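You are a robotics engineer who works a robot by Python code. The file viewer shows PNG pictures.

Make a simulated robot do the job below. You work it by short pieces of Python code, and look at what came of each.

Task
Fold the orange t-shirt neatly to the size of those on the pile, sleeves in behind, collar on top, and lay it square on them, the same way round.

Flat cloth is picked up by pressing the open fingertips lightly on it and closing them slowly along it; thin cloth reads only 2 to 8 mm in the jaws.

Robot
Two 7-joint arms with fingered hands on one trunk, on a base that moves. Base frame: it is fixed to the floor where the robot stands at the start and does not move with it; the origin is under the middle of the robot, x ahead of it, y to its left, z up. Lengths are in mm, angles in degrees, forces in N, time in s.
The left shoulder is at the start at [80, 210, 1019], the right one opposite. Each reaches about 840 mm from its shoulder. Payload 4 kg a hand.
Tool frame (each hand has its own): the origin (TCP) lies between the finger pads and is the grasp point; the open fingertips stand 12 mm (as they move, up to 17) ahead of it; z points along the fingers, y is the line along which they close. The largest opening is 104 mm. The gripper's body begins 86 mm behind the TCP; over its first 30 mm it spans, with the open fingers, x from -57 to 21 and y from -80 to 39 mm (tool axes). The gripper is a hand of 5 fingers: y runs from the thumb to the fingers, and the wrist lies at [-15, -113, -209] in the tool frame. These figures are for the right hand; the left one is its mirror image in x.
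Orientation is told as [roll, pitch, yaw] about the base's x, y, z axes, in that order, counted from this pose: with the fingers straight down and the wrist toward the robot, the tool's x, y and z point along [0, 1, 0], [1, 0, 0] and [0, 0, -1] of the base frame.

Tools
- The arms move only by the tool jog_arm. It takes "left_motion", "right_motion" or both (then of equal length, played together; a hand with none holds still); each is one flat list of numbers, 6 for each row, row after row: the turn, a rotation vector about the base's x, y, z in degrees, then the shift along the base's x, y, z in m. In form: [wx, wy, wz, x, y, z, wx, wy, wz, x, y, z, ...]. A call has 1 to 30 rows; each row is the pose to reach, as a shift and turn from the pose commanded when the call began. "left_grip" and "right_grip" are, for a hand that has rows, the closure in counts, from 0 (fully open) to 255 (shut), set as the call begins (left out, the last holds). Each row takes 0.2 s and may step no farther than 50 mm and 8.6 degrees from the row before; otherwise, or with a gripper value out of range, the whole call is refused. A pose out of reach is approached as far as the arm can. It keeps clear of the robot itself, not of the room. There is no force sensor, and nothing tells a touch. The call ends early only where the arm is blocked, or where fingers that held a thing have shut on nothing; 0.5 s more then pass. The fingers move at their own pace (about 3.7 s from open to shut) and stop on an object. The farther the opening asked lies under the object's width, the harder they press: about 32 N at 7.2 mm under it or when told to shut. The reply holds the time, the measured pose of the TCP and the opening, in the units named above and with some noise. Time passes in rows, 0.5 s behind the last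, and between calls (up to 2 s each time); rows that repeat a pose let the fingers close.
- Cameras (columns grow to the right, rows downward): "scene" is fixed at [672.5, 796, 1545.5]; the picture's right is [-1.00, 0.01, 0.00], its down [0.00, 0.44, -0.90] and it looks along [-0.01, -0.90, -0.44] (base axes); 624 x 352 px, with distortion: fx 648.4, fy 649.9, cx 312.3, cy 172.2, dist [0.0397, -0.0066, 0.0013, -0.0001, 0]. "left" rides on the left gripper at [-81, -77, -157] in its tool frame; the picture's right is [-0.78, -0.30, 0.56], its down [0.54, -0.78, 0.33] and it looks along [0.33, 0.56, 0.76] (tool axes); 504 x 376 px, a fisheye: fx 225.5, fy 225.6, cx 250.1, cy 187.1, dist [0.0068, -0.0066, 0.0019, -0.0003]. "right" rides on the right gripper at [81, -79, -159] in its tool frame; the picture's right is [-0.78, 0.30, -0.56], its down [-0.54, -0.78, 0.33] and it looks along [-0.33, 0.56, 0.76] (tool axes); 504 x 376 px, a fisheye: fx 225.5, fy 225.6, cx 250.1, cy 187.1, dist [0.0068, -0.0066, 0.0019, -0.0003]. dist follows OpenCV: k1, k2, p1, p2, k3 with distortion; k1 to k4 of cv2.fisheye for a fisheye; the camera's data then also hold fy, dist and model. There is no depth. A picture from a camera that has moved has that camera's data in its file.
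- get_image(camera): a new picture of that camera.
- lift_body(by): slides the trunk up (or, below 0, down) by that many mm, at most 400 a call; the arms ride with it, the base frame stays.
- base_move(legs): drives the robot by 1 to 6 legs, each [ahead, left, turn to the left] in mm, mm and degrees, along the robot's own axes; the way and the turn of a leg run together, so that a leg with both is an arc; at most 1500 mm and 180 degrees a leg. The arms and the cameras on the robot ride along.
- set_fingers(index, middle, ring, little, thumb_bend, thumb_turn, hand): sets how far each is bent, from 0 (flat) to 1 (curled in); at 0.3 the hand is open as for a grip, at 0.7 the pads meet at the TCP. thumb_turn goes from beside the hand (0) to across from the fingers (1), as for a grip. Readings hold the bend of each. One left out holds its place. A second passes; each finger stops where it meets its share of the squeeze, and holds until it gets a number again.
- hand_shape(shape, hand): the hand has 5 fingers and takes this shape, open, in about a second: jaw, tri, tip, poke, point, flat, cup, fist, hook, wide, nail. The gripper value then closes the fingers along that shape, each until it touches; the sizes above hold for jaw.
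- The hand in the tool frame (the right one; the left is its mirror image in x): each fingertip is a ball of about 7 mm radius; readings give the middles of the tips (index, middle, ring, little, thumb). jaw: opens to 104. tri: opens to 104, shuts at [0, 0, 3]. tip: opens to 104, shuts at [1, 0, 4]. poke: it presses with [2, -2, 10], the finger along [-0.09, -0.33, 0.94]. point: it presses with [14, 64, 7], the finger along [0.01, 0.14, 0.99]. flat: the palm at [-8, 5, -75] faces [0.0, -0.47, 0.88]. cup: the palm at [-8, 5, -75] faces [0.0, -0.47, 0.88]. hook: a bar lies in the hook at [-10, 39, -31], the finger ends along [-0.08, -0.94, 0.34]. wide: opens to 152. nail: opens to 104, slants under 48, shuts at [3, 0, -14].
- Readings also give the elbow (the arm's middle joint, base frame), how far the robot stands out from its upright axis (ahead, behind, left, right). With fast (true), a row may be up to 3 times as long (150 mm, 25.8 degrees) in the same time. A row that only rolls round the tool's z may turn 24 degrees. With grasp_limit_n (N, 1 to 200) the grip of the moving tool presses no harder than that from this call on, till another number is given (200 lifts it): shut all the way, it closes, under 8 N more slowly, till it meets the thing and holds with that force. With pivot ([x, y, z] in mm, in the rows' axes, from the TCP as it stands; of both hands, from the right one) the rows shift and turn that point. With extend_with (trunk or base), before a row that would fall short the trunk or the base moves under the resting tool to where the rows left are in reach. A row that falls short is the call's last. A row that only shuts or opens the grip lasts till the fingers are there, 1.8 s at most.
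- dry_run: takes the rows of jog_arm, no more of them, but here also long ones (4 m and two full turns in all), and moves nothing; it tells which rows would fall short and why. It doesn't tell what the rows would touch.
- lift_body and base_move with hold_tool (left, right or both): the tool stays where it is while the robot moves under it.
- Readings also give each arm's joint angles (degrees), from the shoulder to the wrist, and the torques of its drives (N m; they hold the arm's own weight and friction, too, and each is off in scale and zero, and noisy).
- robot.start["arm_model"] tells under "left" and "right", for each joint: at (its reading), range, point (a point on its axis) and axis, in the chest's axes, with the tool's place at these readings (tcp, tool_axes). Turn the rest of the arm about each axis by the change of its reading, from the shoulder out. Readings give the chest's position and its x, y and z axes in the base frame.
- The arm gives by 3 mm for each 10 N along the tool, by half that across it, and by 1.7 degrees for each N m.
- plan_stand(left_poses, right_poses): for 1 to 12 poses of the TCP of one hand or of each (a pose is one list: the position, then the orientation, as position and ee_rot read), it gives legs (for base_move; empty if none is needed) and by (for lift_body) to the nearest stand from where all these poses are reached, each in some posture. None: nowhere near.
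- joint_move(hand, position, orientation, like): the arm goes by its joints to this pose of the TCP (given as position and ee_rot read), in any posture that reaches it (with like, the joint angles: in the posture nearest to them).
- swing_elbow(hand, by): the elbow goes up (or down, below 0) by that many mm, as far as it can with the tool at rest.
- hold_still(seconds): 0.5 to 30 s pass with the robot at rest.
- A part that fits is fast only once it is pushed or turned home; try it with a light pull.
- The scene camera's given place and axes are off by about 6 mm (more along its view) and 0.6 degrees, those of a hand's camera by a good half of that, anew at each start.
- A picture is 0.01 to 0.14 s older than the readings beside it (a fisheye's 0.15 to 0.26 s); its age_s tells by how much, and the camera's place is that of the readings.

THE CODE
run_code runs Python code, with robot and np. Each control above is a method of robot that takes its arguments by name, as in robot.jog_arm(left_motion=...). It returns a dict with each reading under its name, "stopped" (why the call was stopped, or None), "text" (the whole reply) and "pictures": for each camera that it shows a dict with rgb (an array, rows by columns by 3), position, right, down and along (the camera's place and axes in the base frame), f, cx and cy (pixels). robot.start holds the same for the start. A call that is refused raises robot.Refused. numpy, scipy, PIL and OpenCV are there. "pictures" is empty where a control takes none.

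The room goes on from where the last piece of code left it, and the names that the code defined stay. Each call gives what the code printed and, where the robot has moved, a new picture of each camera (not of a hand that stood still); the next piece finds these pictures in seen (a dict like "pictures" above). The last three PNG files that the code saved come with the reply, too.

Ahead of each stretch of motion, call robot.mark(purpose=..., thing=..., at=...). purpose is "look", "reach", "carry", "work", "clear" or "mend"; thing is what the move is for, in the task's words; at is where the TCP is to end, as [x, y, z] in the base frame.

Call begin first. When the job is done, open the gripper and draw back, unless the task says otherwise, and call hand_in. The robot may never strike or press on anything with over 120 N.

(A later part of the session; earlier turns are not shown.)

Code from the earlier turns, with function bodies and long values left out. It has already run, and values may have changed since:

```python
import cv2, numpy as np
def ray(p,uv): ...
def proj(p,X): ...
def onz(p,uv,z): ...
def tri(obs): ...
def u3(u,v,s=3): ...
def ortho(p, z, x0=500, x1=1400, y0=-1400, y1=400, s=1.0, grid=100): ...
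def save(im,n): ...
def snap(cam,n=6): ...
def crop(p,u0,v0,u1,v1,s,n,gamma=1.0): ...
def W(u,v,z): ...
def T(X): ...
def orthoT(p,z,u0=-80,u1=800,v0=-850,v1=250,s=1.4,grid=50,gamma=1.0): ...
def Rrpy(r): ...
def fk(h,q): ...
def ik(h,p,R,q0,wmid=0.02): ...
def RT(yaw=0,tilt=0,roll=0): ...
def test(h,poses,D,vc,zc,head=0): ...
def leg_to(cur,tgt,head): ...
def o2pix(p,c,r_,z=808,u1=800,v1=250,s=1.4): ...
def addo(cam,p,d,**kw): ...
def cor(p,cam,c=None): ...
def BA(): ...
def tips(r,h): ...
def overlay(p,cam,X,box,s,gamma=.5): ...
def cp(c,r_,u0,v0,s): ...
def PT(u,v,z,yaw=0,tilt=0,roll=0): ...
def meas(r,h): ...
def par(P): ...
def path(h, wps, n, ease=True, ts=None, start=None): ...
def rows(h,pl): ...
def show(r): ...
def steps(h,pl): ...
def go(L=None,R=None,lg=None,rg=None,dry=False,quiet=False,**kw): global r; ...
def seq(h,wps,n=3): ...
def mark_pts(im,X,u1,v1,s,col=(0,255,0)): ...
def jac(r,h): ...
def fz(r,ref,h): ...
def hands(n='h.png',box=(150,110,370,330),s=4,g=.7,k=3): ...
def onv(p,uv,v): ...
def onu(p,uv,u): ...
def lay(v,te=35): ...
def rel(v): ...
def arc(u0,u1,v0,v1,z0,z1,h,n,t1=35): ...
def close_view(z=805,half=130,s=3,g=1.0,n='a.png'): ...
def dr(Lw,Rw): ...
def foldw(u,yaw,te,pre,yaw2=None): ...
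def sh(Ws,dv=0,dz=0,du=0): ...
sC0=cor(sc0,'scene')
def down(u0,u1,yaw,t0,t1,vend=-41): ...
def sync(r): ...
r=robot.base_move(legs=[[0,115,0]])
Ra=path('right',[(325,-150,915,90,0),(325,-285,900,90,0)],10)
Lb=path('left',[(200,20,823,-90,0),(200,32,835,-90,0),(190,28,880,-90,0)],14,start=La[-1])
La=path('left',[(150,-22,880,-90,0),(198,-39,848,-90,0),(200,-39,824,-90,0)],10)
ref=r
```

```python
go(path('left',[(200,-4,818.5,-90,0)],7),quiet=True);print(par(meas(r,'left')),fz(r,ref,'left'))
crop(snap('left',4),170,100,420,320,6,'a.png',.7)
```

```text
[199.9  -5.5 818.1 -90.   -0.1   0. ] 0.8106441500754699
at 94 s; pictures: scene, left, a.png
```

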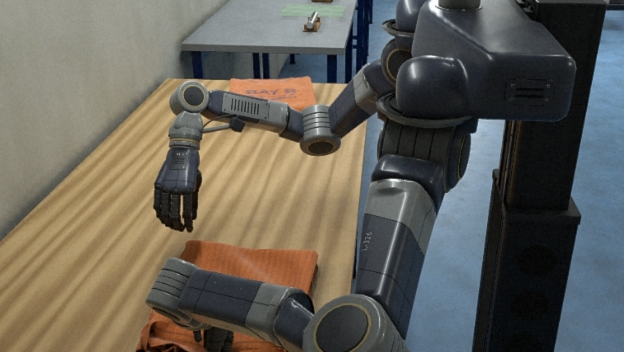

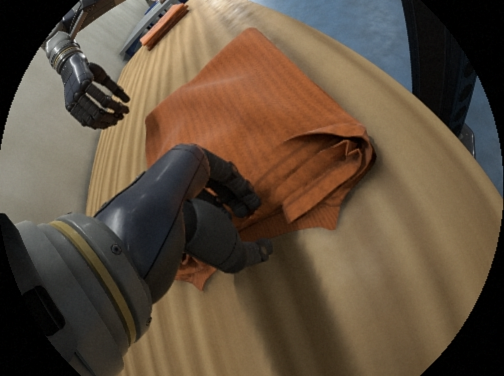

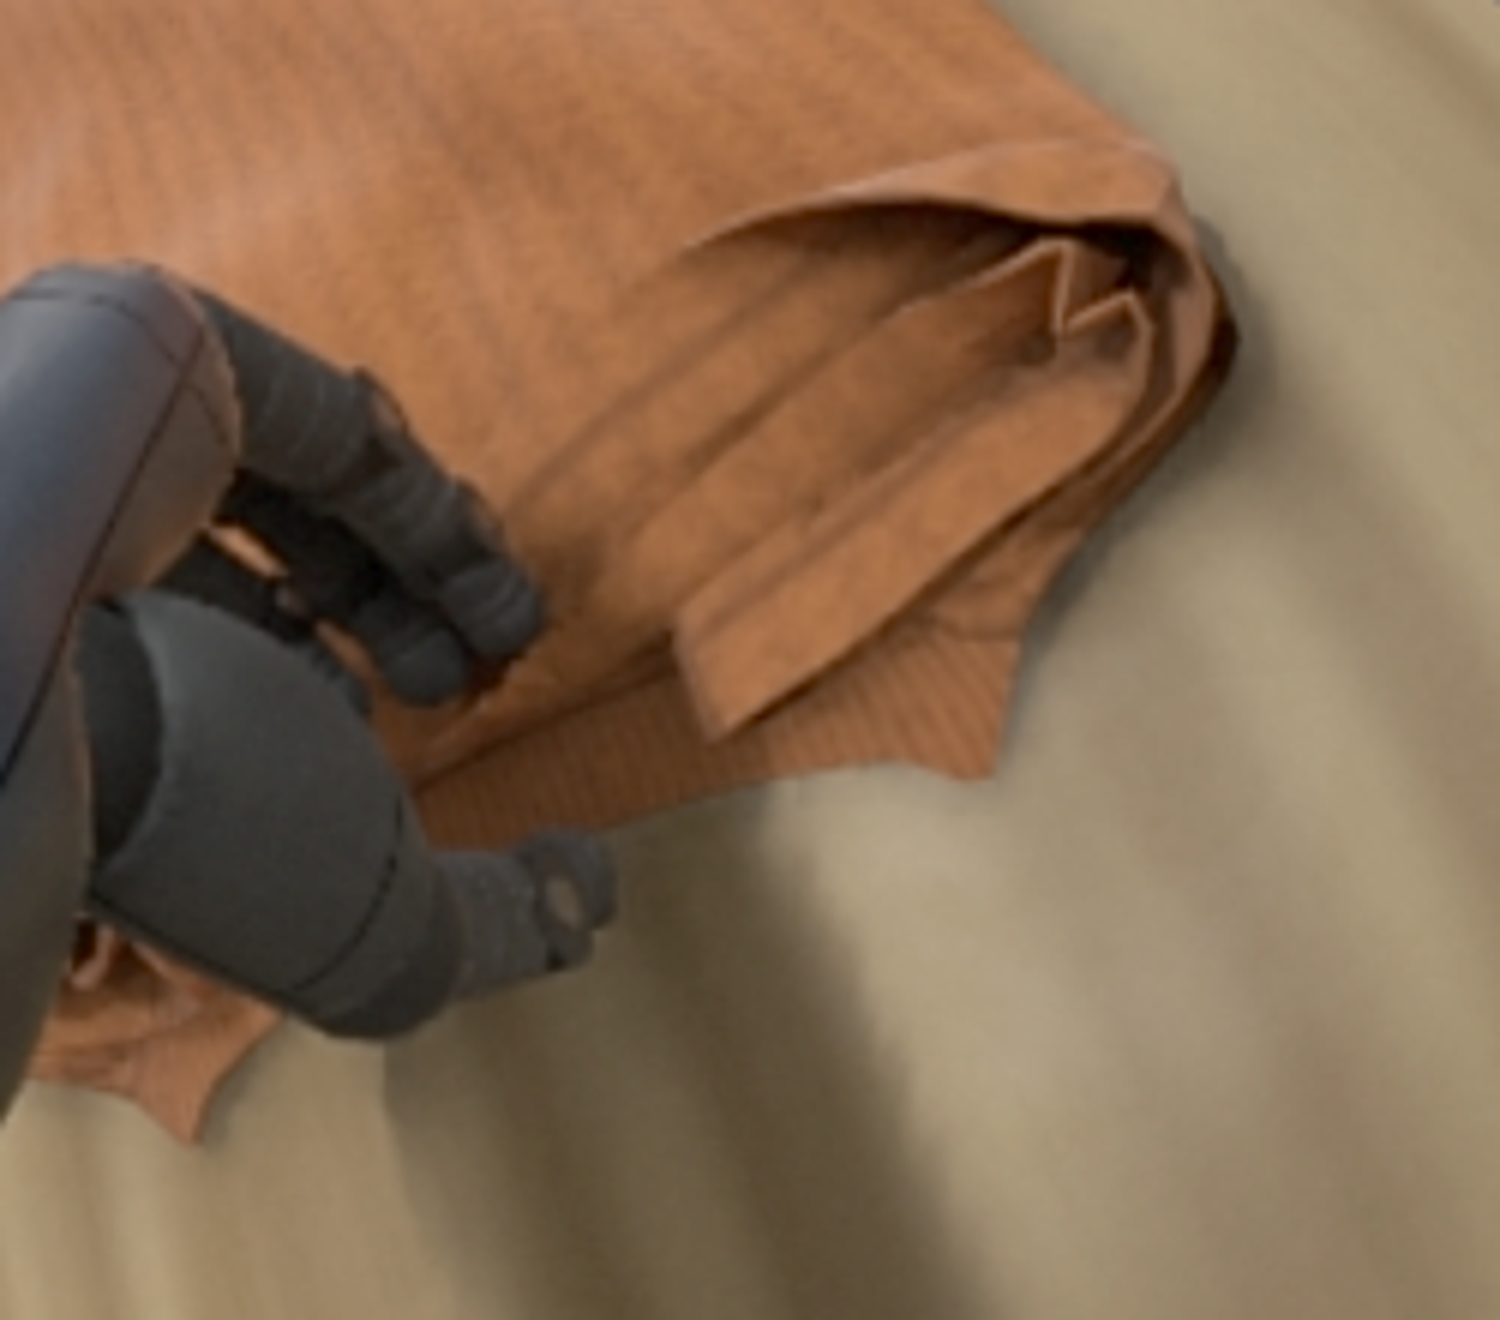

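```python
go(path('left',[(200,20,818.5,-90,0),(200,30,830,-90,0),(195,25,875,-90,0)],10),quiet=True)
l_=snap('left',6);crop(l_,160,60,420,300,6,'a.png',.7);crop(snap('right',6),140,10,300,140,9,'b.png',.7)
save(orthoT(cor(l_,'left'),810,u0=40,u1=380,v0=-200,v1=60,s=4,gamma=.7),'c.png')
```

```text
at 96 s; pictures: scene, left, a.png, b.png, c.png
```

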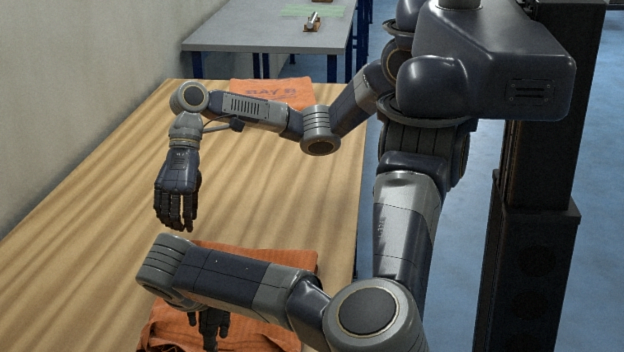

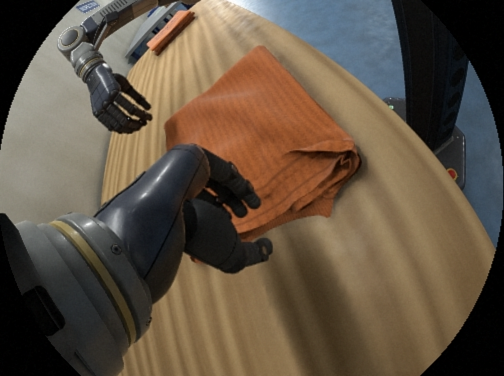

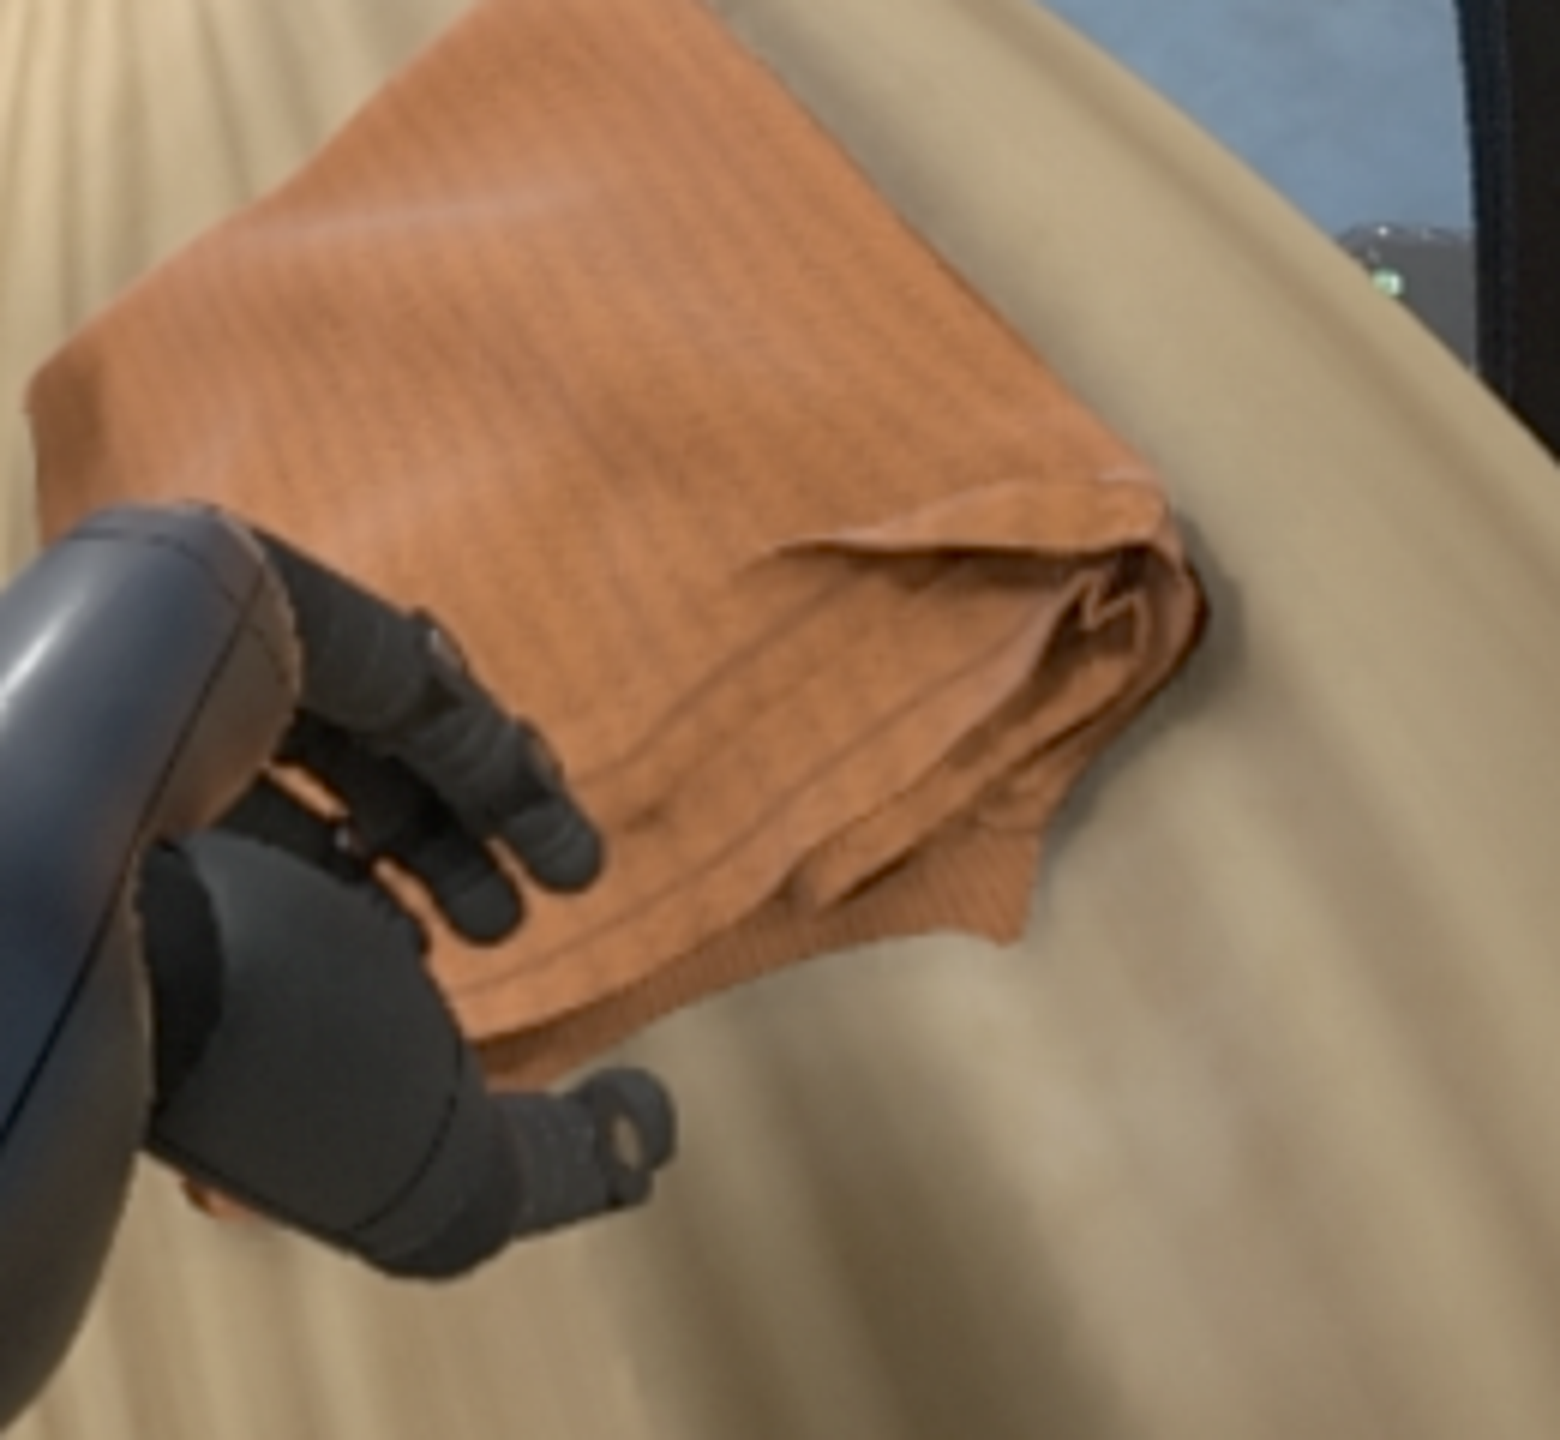

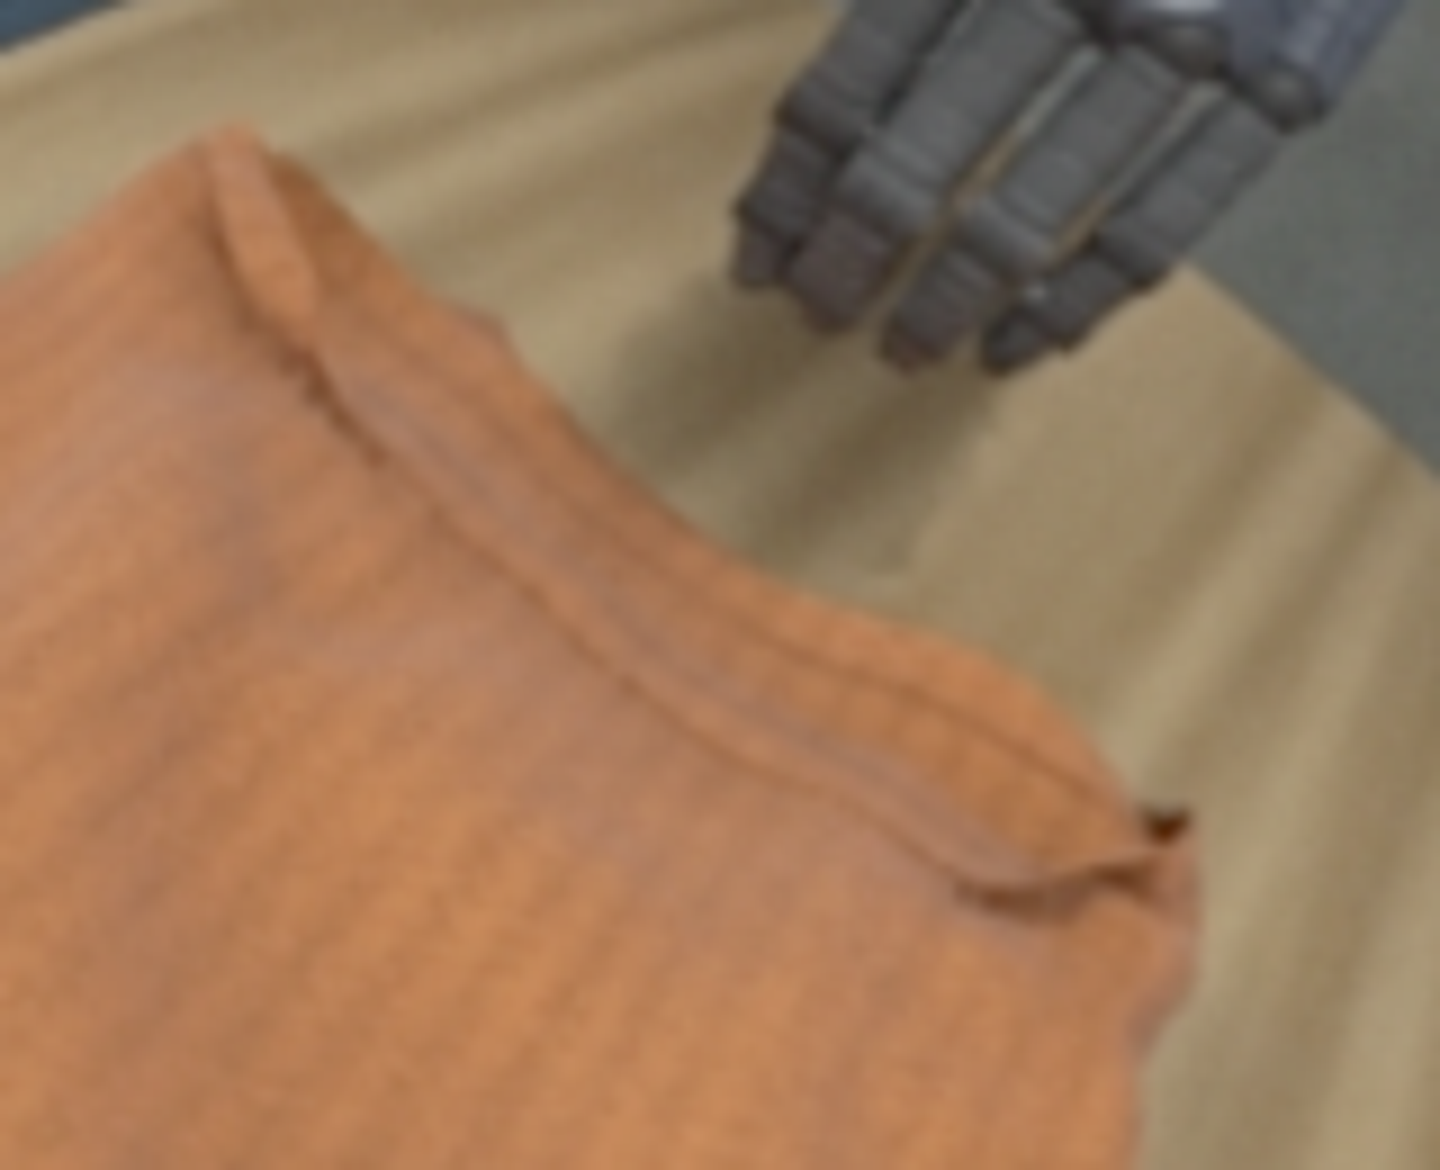

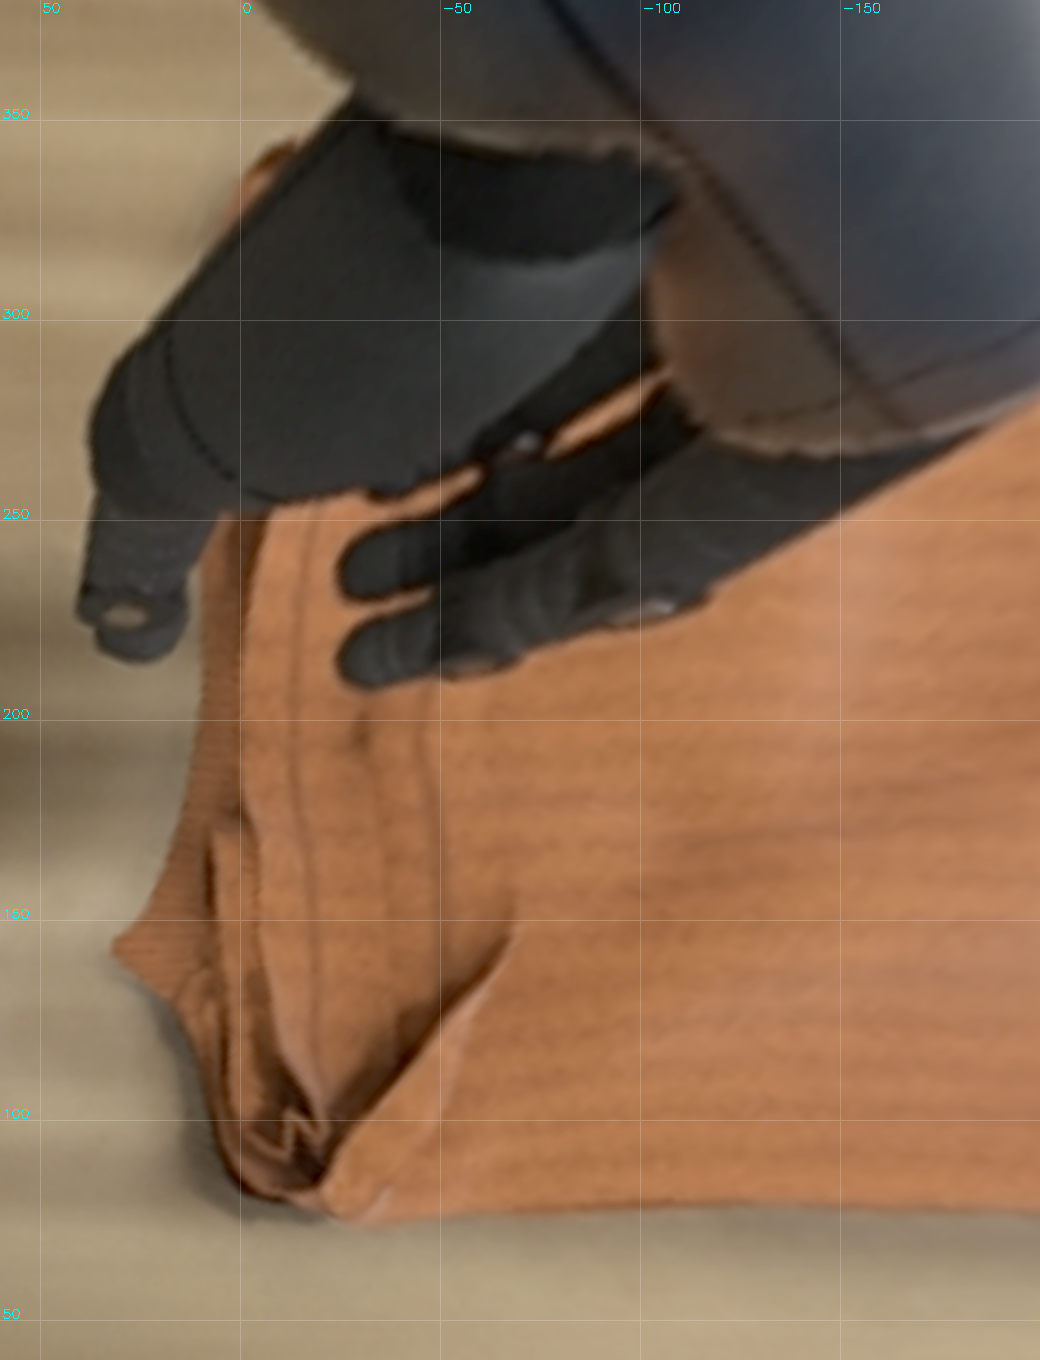

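```python
ri8=cor(snap('right',6),'right');le8=cor(l_,'left')
kw=dict(u0=40,u1=390,v0=-380,v1=50,s=2.1)
save(np.hstack([orthoT(ri8,815,**kw),orthoT(le8,815,**kw)]),'a.png')
save(orthoT(sC0,850,u0=100,u1=530,v0=-1440,v1=-960,s=2.5),'b.png')
print(T(ri8['position']),T(le8['position']))
```

```text
[ 251.2 -360.4 1053.3] [ 116.7  106.9 1036.7]
at 96 s; pictures: a.png, b.png
```

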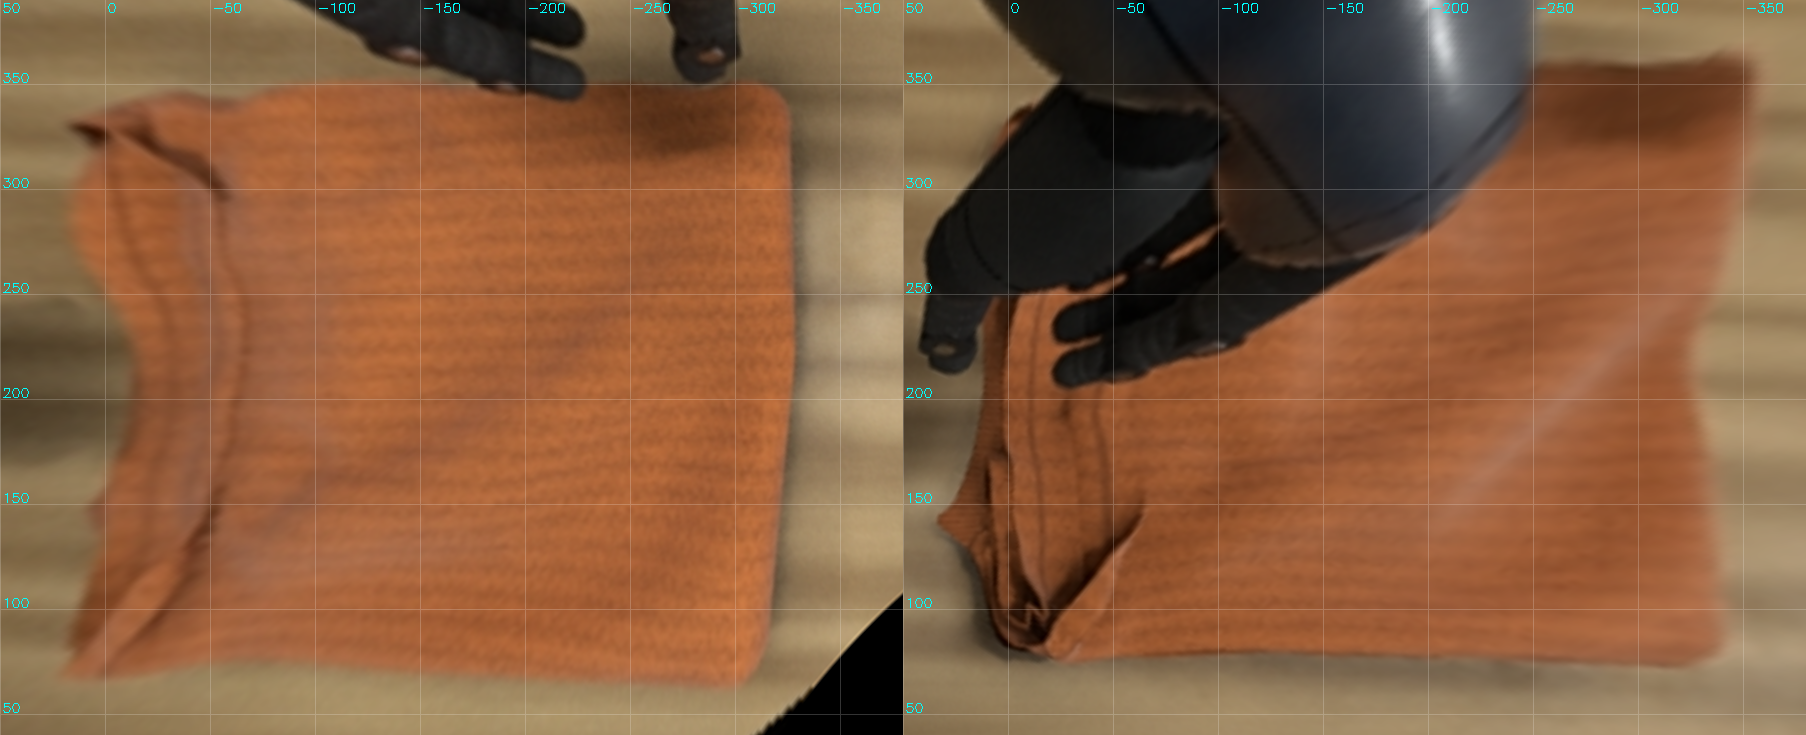

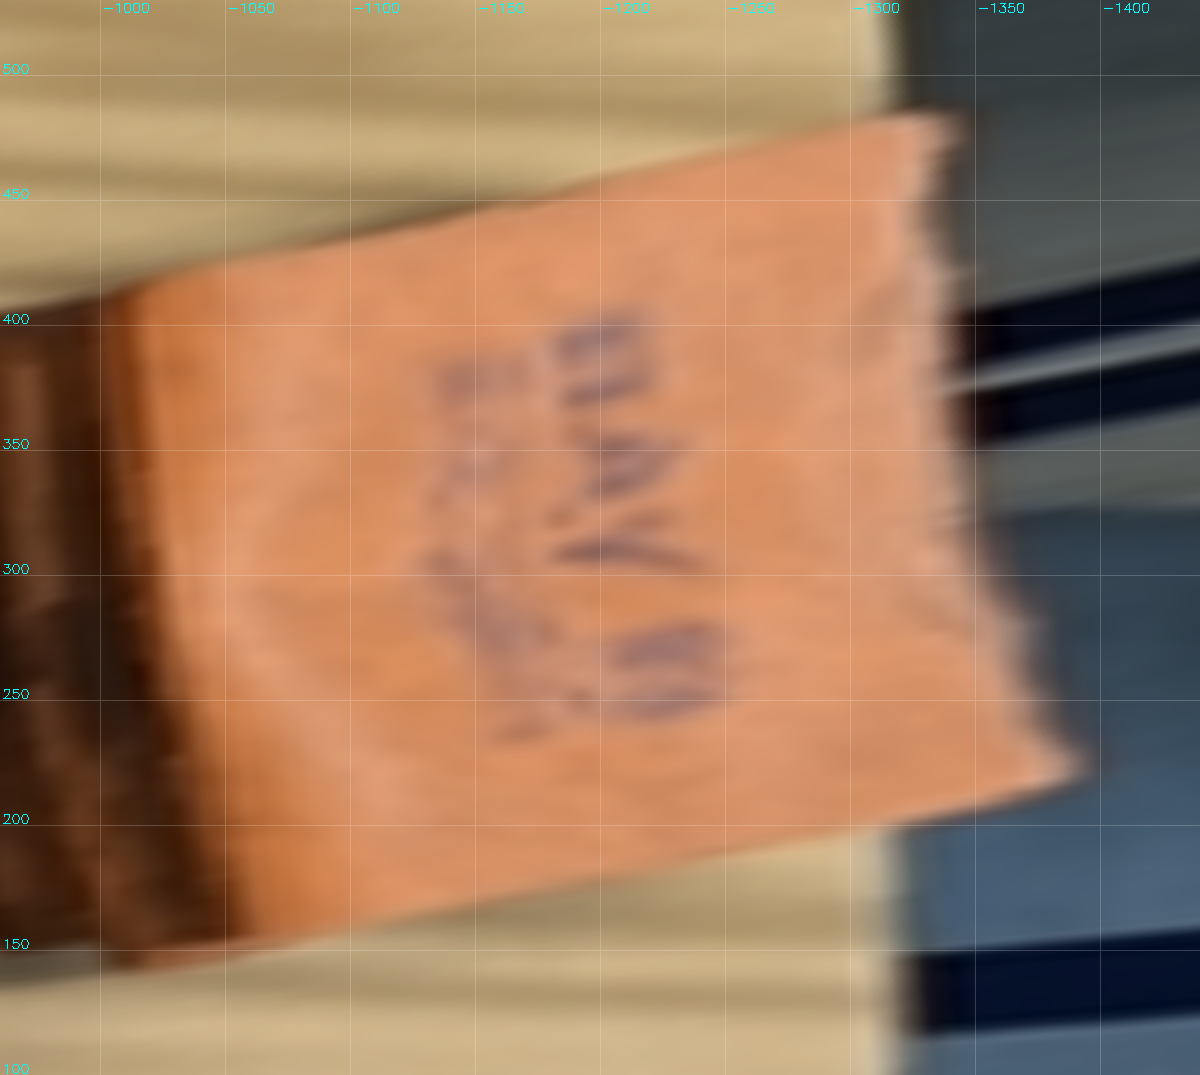

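```python
L=path('left',[(130,-130,905,-90,-2),(97,-280,880,-90,-5),(95,-298,850,-90,-5)],14);R=path('right',[(324,-303,875,90,4),(323,-307,850,90,5)],14)
go(L+[(95,-298,810,-90,-5),(95,-290,1060,-90,5)],R+[(323,-307,810,90,5),(323,-299,1060,90,0)],dry=True)
```

```text
[(np.float64(250.12796724876648), np.float64(10.0)), (np.float64(250.12796724876648), np.float64(5.000000000000001))]
every row is in reach
left fingertips at the last pose, as now bent (base frame): [[675.0, -321.0, 1058.0], [692.0, -323.0, 1058.0], [709.0, -325.0, 1062.0], [724.0, -328.0, 1074.0], [686.0, -278.0, 1055.0]]
right fingertips at the last pose, as now bent (base frame): [[906.0, -313.0, 1056.0], [923.0, -315.0, 1056.0], [938.0, -317.0, 1060.0], [954.0, -317.0, 1072.0], [907.0, -358.0, 1057.0]]
at 96 s; pictures: scene
```

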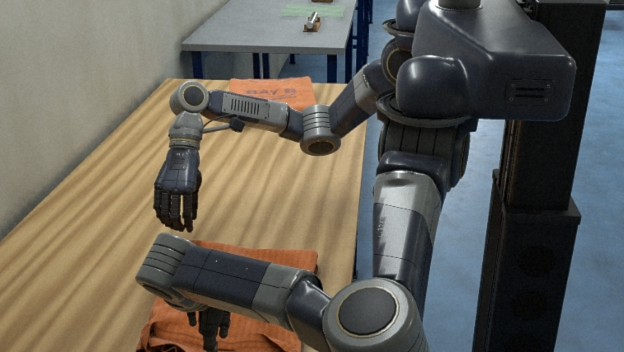

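```python
robot.mark(purpose='reach',thing='folded orange t-shirt',at=W(95,-298,812).tolist())
go(L,R,lg=153,rg=153)
pp=close_view(815,half=100,s=4)
```

```text
t 100.1 stopped None
left at [  95.3 -299.1  850.2  -90.    -5.2    0.1] cmd [  95. -298.  850.  -90.   -5.    0.] gap 40.6 elbow [ 161.   91. 1084.]
   q [15.1, 66.5, -103.4, 108.0, 58.7, -53.9, 8.5] tq [0.07, 8.84, 6.1, 4.36, -0.01, 0.63, -0.09]
   tips [[-6.3, 26.9, 4.4], [11.2, 28.2, 4.2], [27.5, 27.6, 0.5], [42.9, 29.2, -11.5], [0.1, -27.8, 2.4]] bend [0.54, 0.54, 0.54, 0.54, 0.55, 1.0]
right at [ 322.6 -309.2  850.1   90.     5.2   -0.1] cmd [ 323. -307.  850.   90.    5.    0.] gap 40.0 elbow [  59. -537.  975.]
   q [31.4, 43.9, -50.6, 71.9, 73.0, -87.0, -70.1] tq [-0.5, 12.59, 3.87, 4.36, 1.36, 0.17, 0.02]
   tips [[6.0, 27.9, 3.6], [-11.1, 28.2, 4.4], [-28.2, 28.1, -0.4], [-42.6, 30.5, -11.1], [-0.1, -28.6, 3.2]] bend [0.54, 0.54, 0.54, 0.54, 0.54, 1.0]
chest [-178.9 -209.9 1199.9]
at 100 s; pictures: scene, right, left, a.png
```

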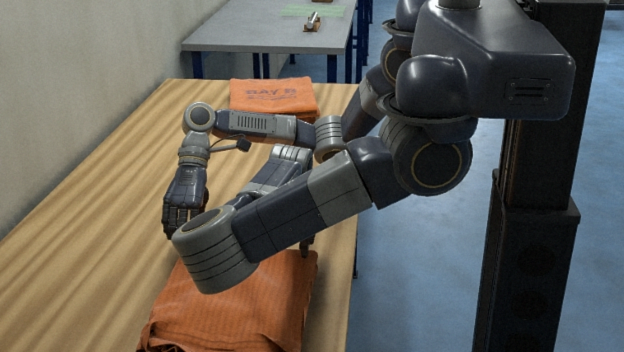

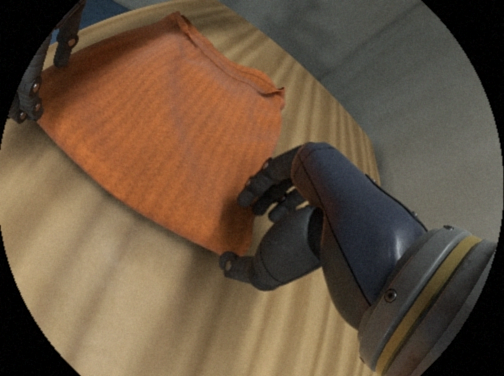

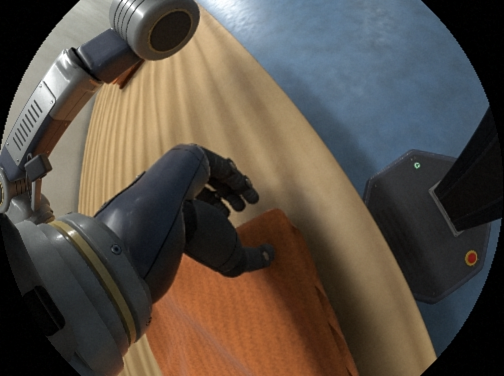

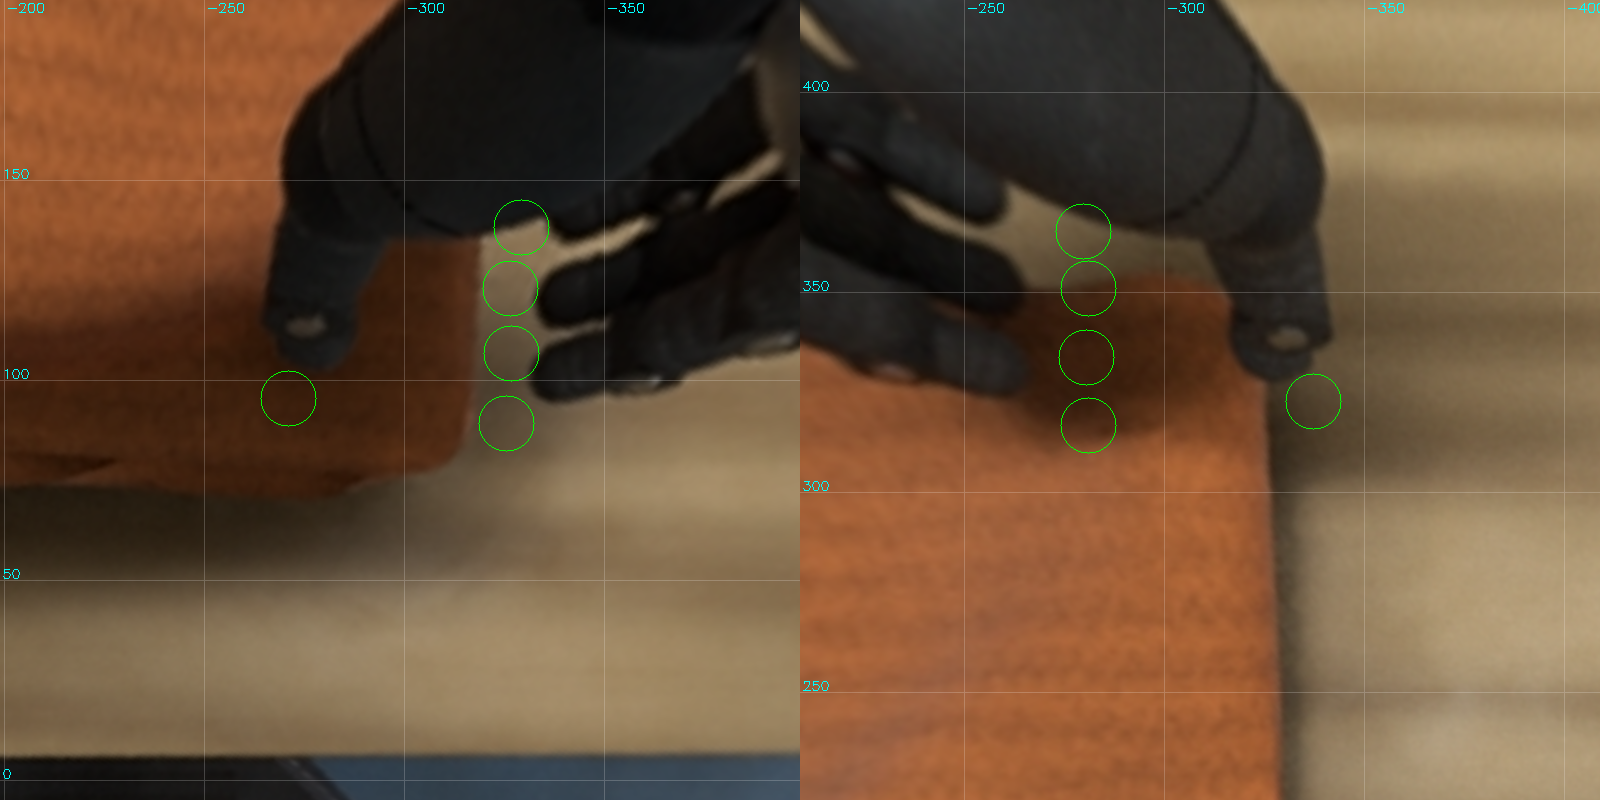

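```python
ref=r
go(path('left',[(98,-300,813,-90,-5)],6),path('right',[(322,-307,813,90,5)],6),quiet=True)
print([fz(r,ref,h) for h in ('left','right')],r['left_position'][2],r['right_position'][2])
k=np.minimum(np.arange(1,11)/7,1)
go([(98,-300+16*a,812.5-1.5*a,-90,-5+3*a) for a in k],[(322,-307+16*a,812.5-1.5*a,90,5-3*a) for a in k],lg=255,rg=255)
print([fz(r,ref,h) for h in ('left','right')])
hands()
```

```text
[7.002216112246301, 8.580497356910843] 815.8 816.5
t 104.3 stopped None
left at [  96.8 -287.5  817.4  -90.2   -2.2    0.3] cmd [  98. -284.  811.  -90.   -2.    0.] gap 0.0 elbow [ 143.  115. 1068.]
   q [21.1, 62.5, -109.9, 106.4, 55.1, -46.1, 3.8] tq [0.79, 7.11, 0.29, 1.48, -0.09, -0.35, -0.26]
   tips [[-5.7, 4.4, 5.2], [13.0, 4.1, 3.8], [28.4, 1.6, 1.3], [42.5, 1.9, -12.3], [1.0, -15.9, 2.6]] bend [0.68, 0.71, 0.71, 0.72, 0.64, 1.0]
right at [ 321.  -292.1  817.2   90.1    2.8   -0.2] cmd [ 322. -291.  811.   90.    2.    0.] gap 7.8 elbow [  60. -524.  970.]
   q [28.1, 42.1, -52.0, 68.6, 69.5, -82.8, -71.0] tq [-0.96, 8.62, 0.94, 1.15, -0.77, 0.31, -0.29]
   tips [[5.2, 10.2, 3.3], [-10.0, 11.5, 2.8], [-27.3, 6.4, 1.5], [-42.1, 9.5, -12.4], [1.5, -7.6, 0.9]] bend [0.69, 0.68, 0.7, 0.7, 0.66, 1.0]
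chest [-181.8 -209.7 1200.7]
[16.734223925146274, 12.986833257661106]
at 105 s; pictures: scene, right, left, h.png
```

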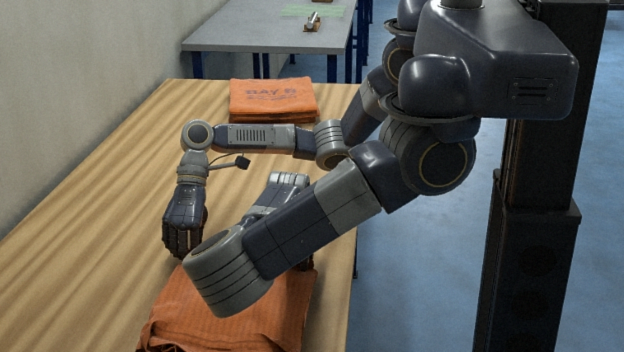

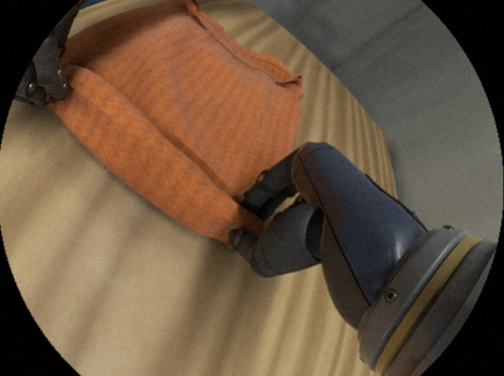

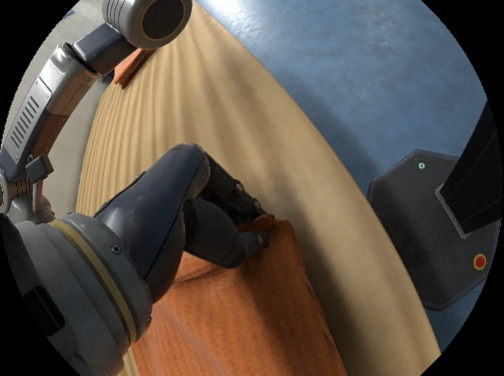

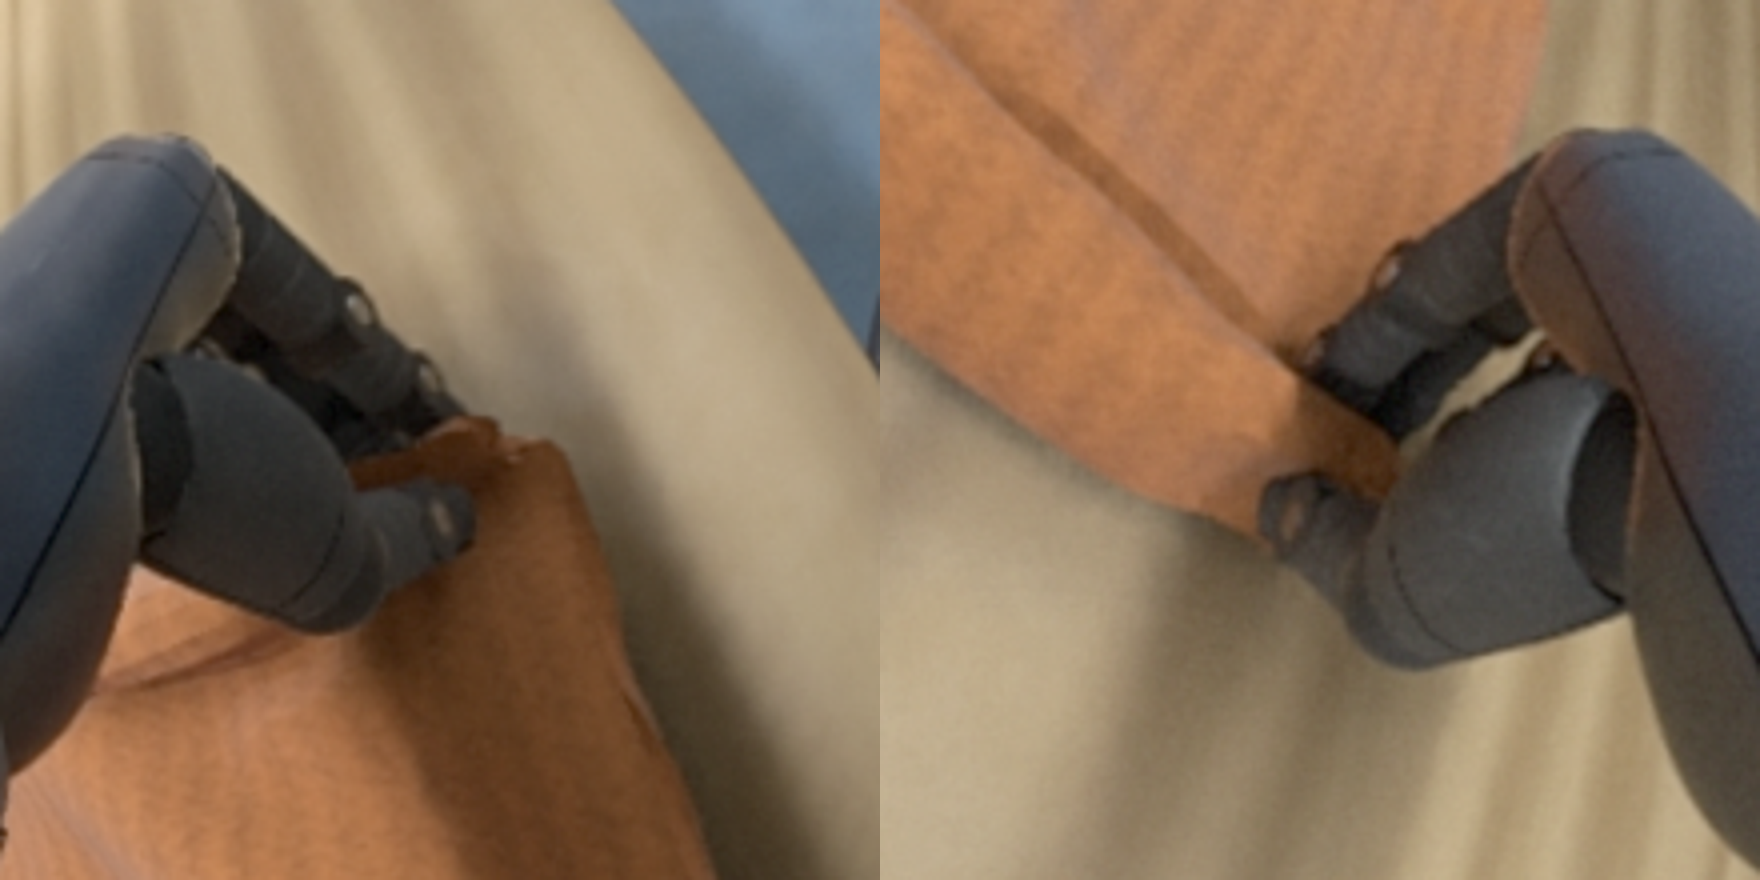

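```python
robot.mark(purpose='carry',thing='folded orange t-shirt',at=W(180,-1085,875).tolist())
go(path('left',[(97,-284,830,-90,-2),(97,-270,905,-90,0)],8),path('right',[(323,-291,830,90,2),(324,-275,905,90,0)],8))
hands(box=(100,0,504,376),s=2)
```

```text
t 107.2 stopped None
left at [  96.6 -271.2  904.7  -90.2   -0.2   -0.1] cmd [  97. -270.  905.  -90.   -0.    0.] gap 0.0 elbow [ 149.  140. 1110.]
   q [25.2, 72.0, -100.2, 117.5, 66.3, -52.9, 4.9] tq [-0.86, 7.47, 5.97, 3.72, 0.07, 0.68, 0.03]
   tips [[-6.9, 4.6, 4.7], [6.4, 3.1, 4.4], [27.4, -1.3, 0.0], [42.5, 1.9, -12.3], [-0.4, -15.2, 2.0]] bend [0.68, 0.71, 0.72, 0.72, 0.64, 1.0]
right at [ 323.5 -276.5  904.9   90.2    0.2   -0.1] cmd [ 324. -275.  905.   90.   -0.    0.] gap 3.5 elbow [  95. -530. 1001.]
   q [25.3, 51.1, -50.6, 76.4, 72.0, -90.0, -57.1] tq [0.09, 13.03, 4.53, 3.31, 0.98, 0.42, -0.04]
   tips [[6.5, 9.7, 4.2], [-12.0, 10.0, 2.3], [-27.2, 3.6, 0.2], [-41.2, 5.6, -11.8], [0.9, -8.0, 2.1]] bend [0.67, 0.68, 0.7, 0.71, 0.68, 1.0]
chest [-178.7 -209.6 1199.3]
at 109 s; pictures: scene, right, left, h.png
```

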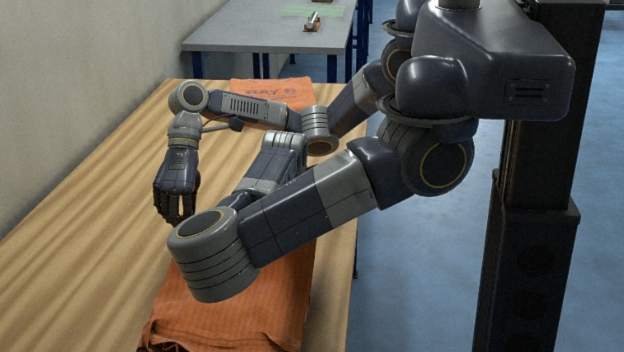

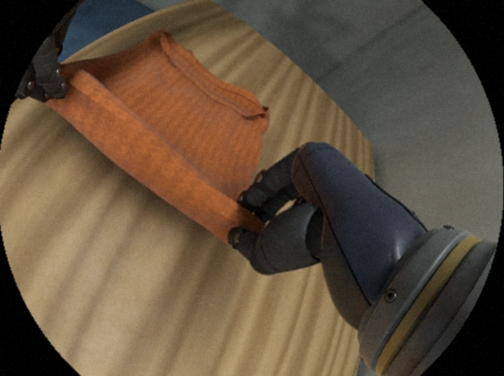

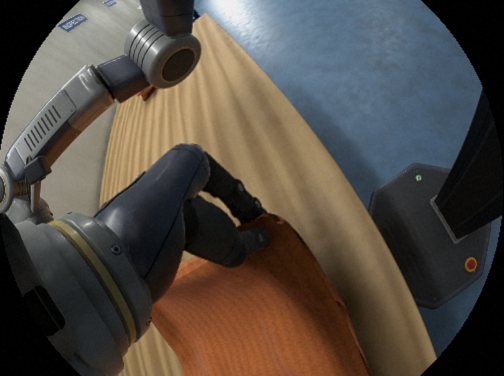

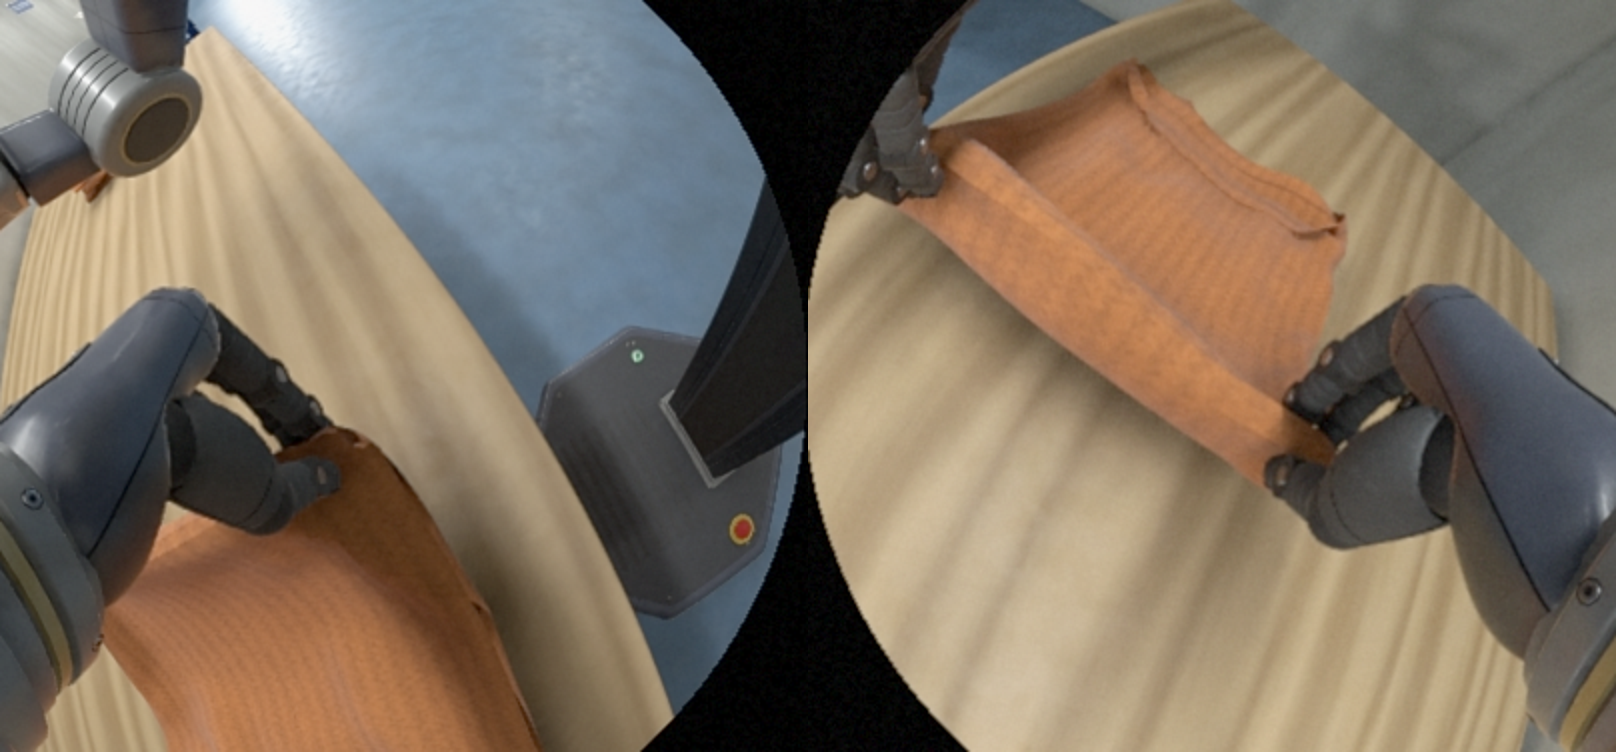

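```python
L=path('left',[(100,-255,1060,-90,0)],9);R=path('right',[(328,-258,1060,90,0)],9)
go(L,R,quiet=True)
r=robot.lift_body(by=180);print(r['stopped']);sync(r);show(r)
crop(snap('scene',4),100,0,400,300,4,'a.png',.7)
```

```text
None
t 114.7 stopped None
left at [ 100.6 -255.9 1238.6  -90.2   -0.1   -0.1] cmd [ 100.6 -255.9 1238.6  -90.2   -0.1   -0.1] gap 0.0 elbow [ 162.  145. 1376.]
   q [25.0, 90.5, -72.7, 119.8, 95.3, -68.0, 6.1] tq [-0.68, 9.01, 6.62, -0.15, 0.34, 0.66, 0.03]
   tips [[-6.9, 4.6, 4.7], [6.4, 3.1, 4.4], [27.4, -1.3, 0.0], [42.5, 1.9, -12.3], [-0.4, -15.2, 2.0]] bend [0.68, 0.71, 0.72, 0.72, 0.64, 1.0]
right at [ 328.7 -259.6 1238.8   90.2    0.2   -0.1] cmd [ 328.7 -259.6 1238.8   90.2    0.2   -0.1] gap 2.9 elbow [ 155. -522. 1263.]
   q [18.8, 70.1, -42.6, 75.7, 81.9, -100.6, -42.7] tq [-0.09, 15.95, 5.12, 1.73, 0.83, 0.49, 0.05]
   tips [[5.6, 9.8, 4.7], [-10.9, 10.4, 3.4], [-27.2, 3.6, 0.2], [-41.2, 5.6, -11.8], [0.9, -8.0, 2.1]] bend [0.67, 0.68, 0.71, 0.71, 0.68, 1.0]
chest [-177.7 -209.5 1379.4]
at 116 s; pictures: scene, right, left, a.png
```

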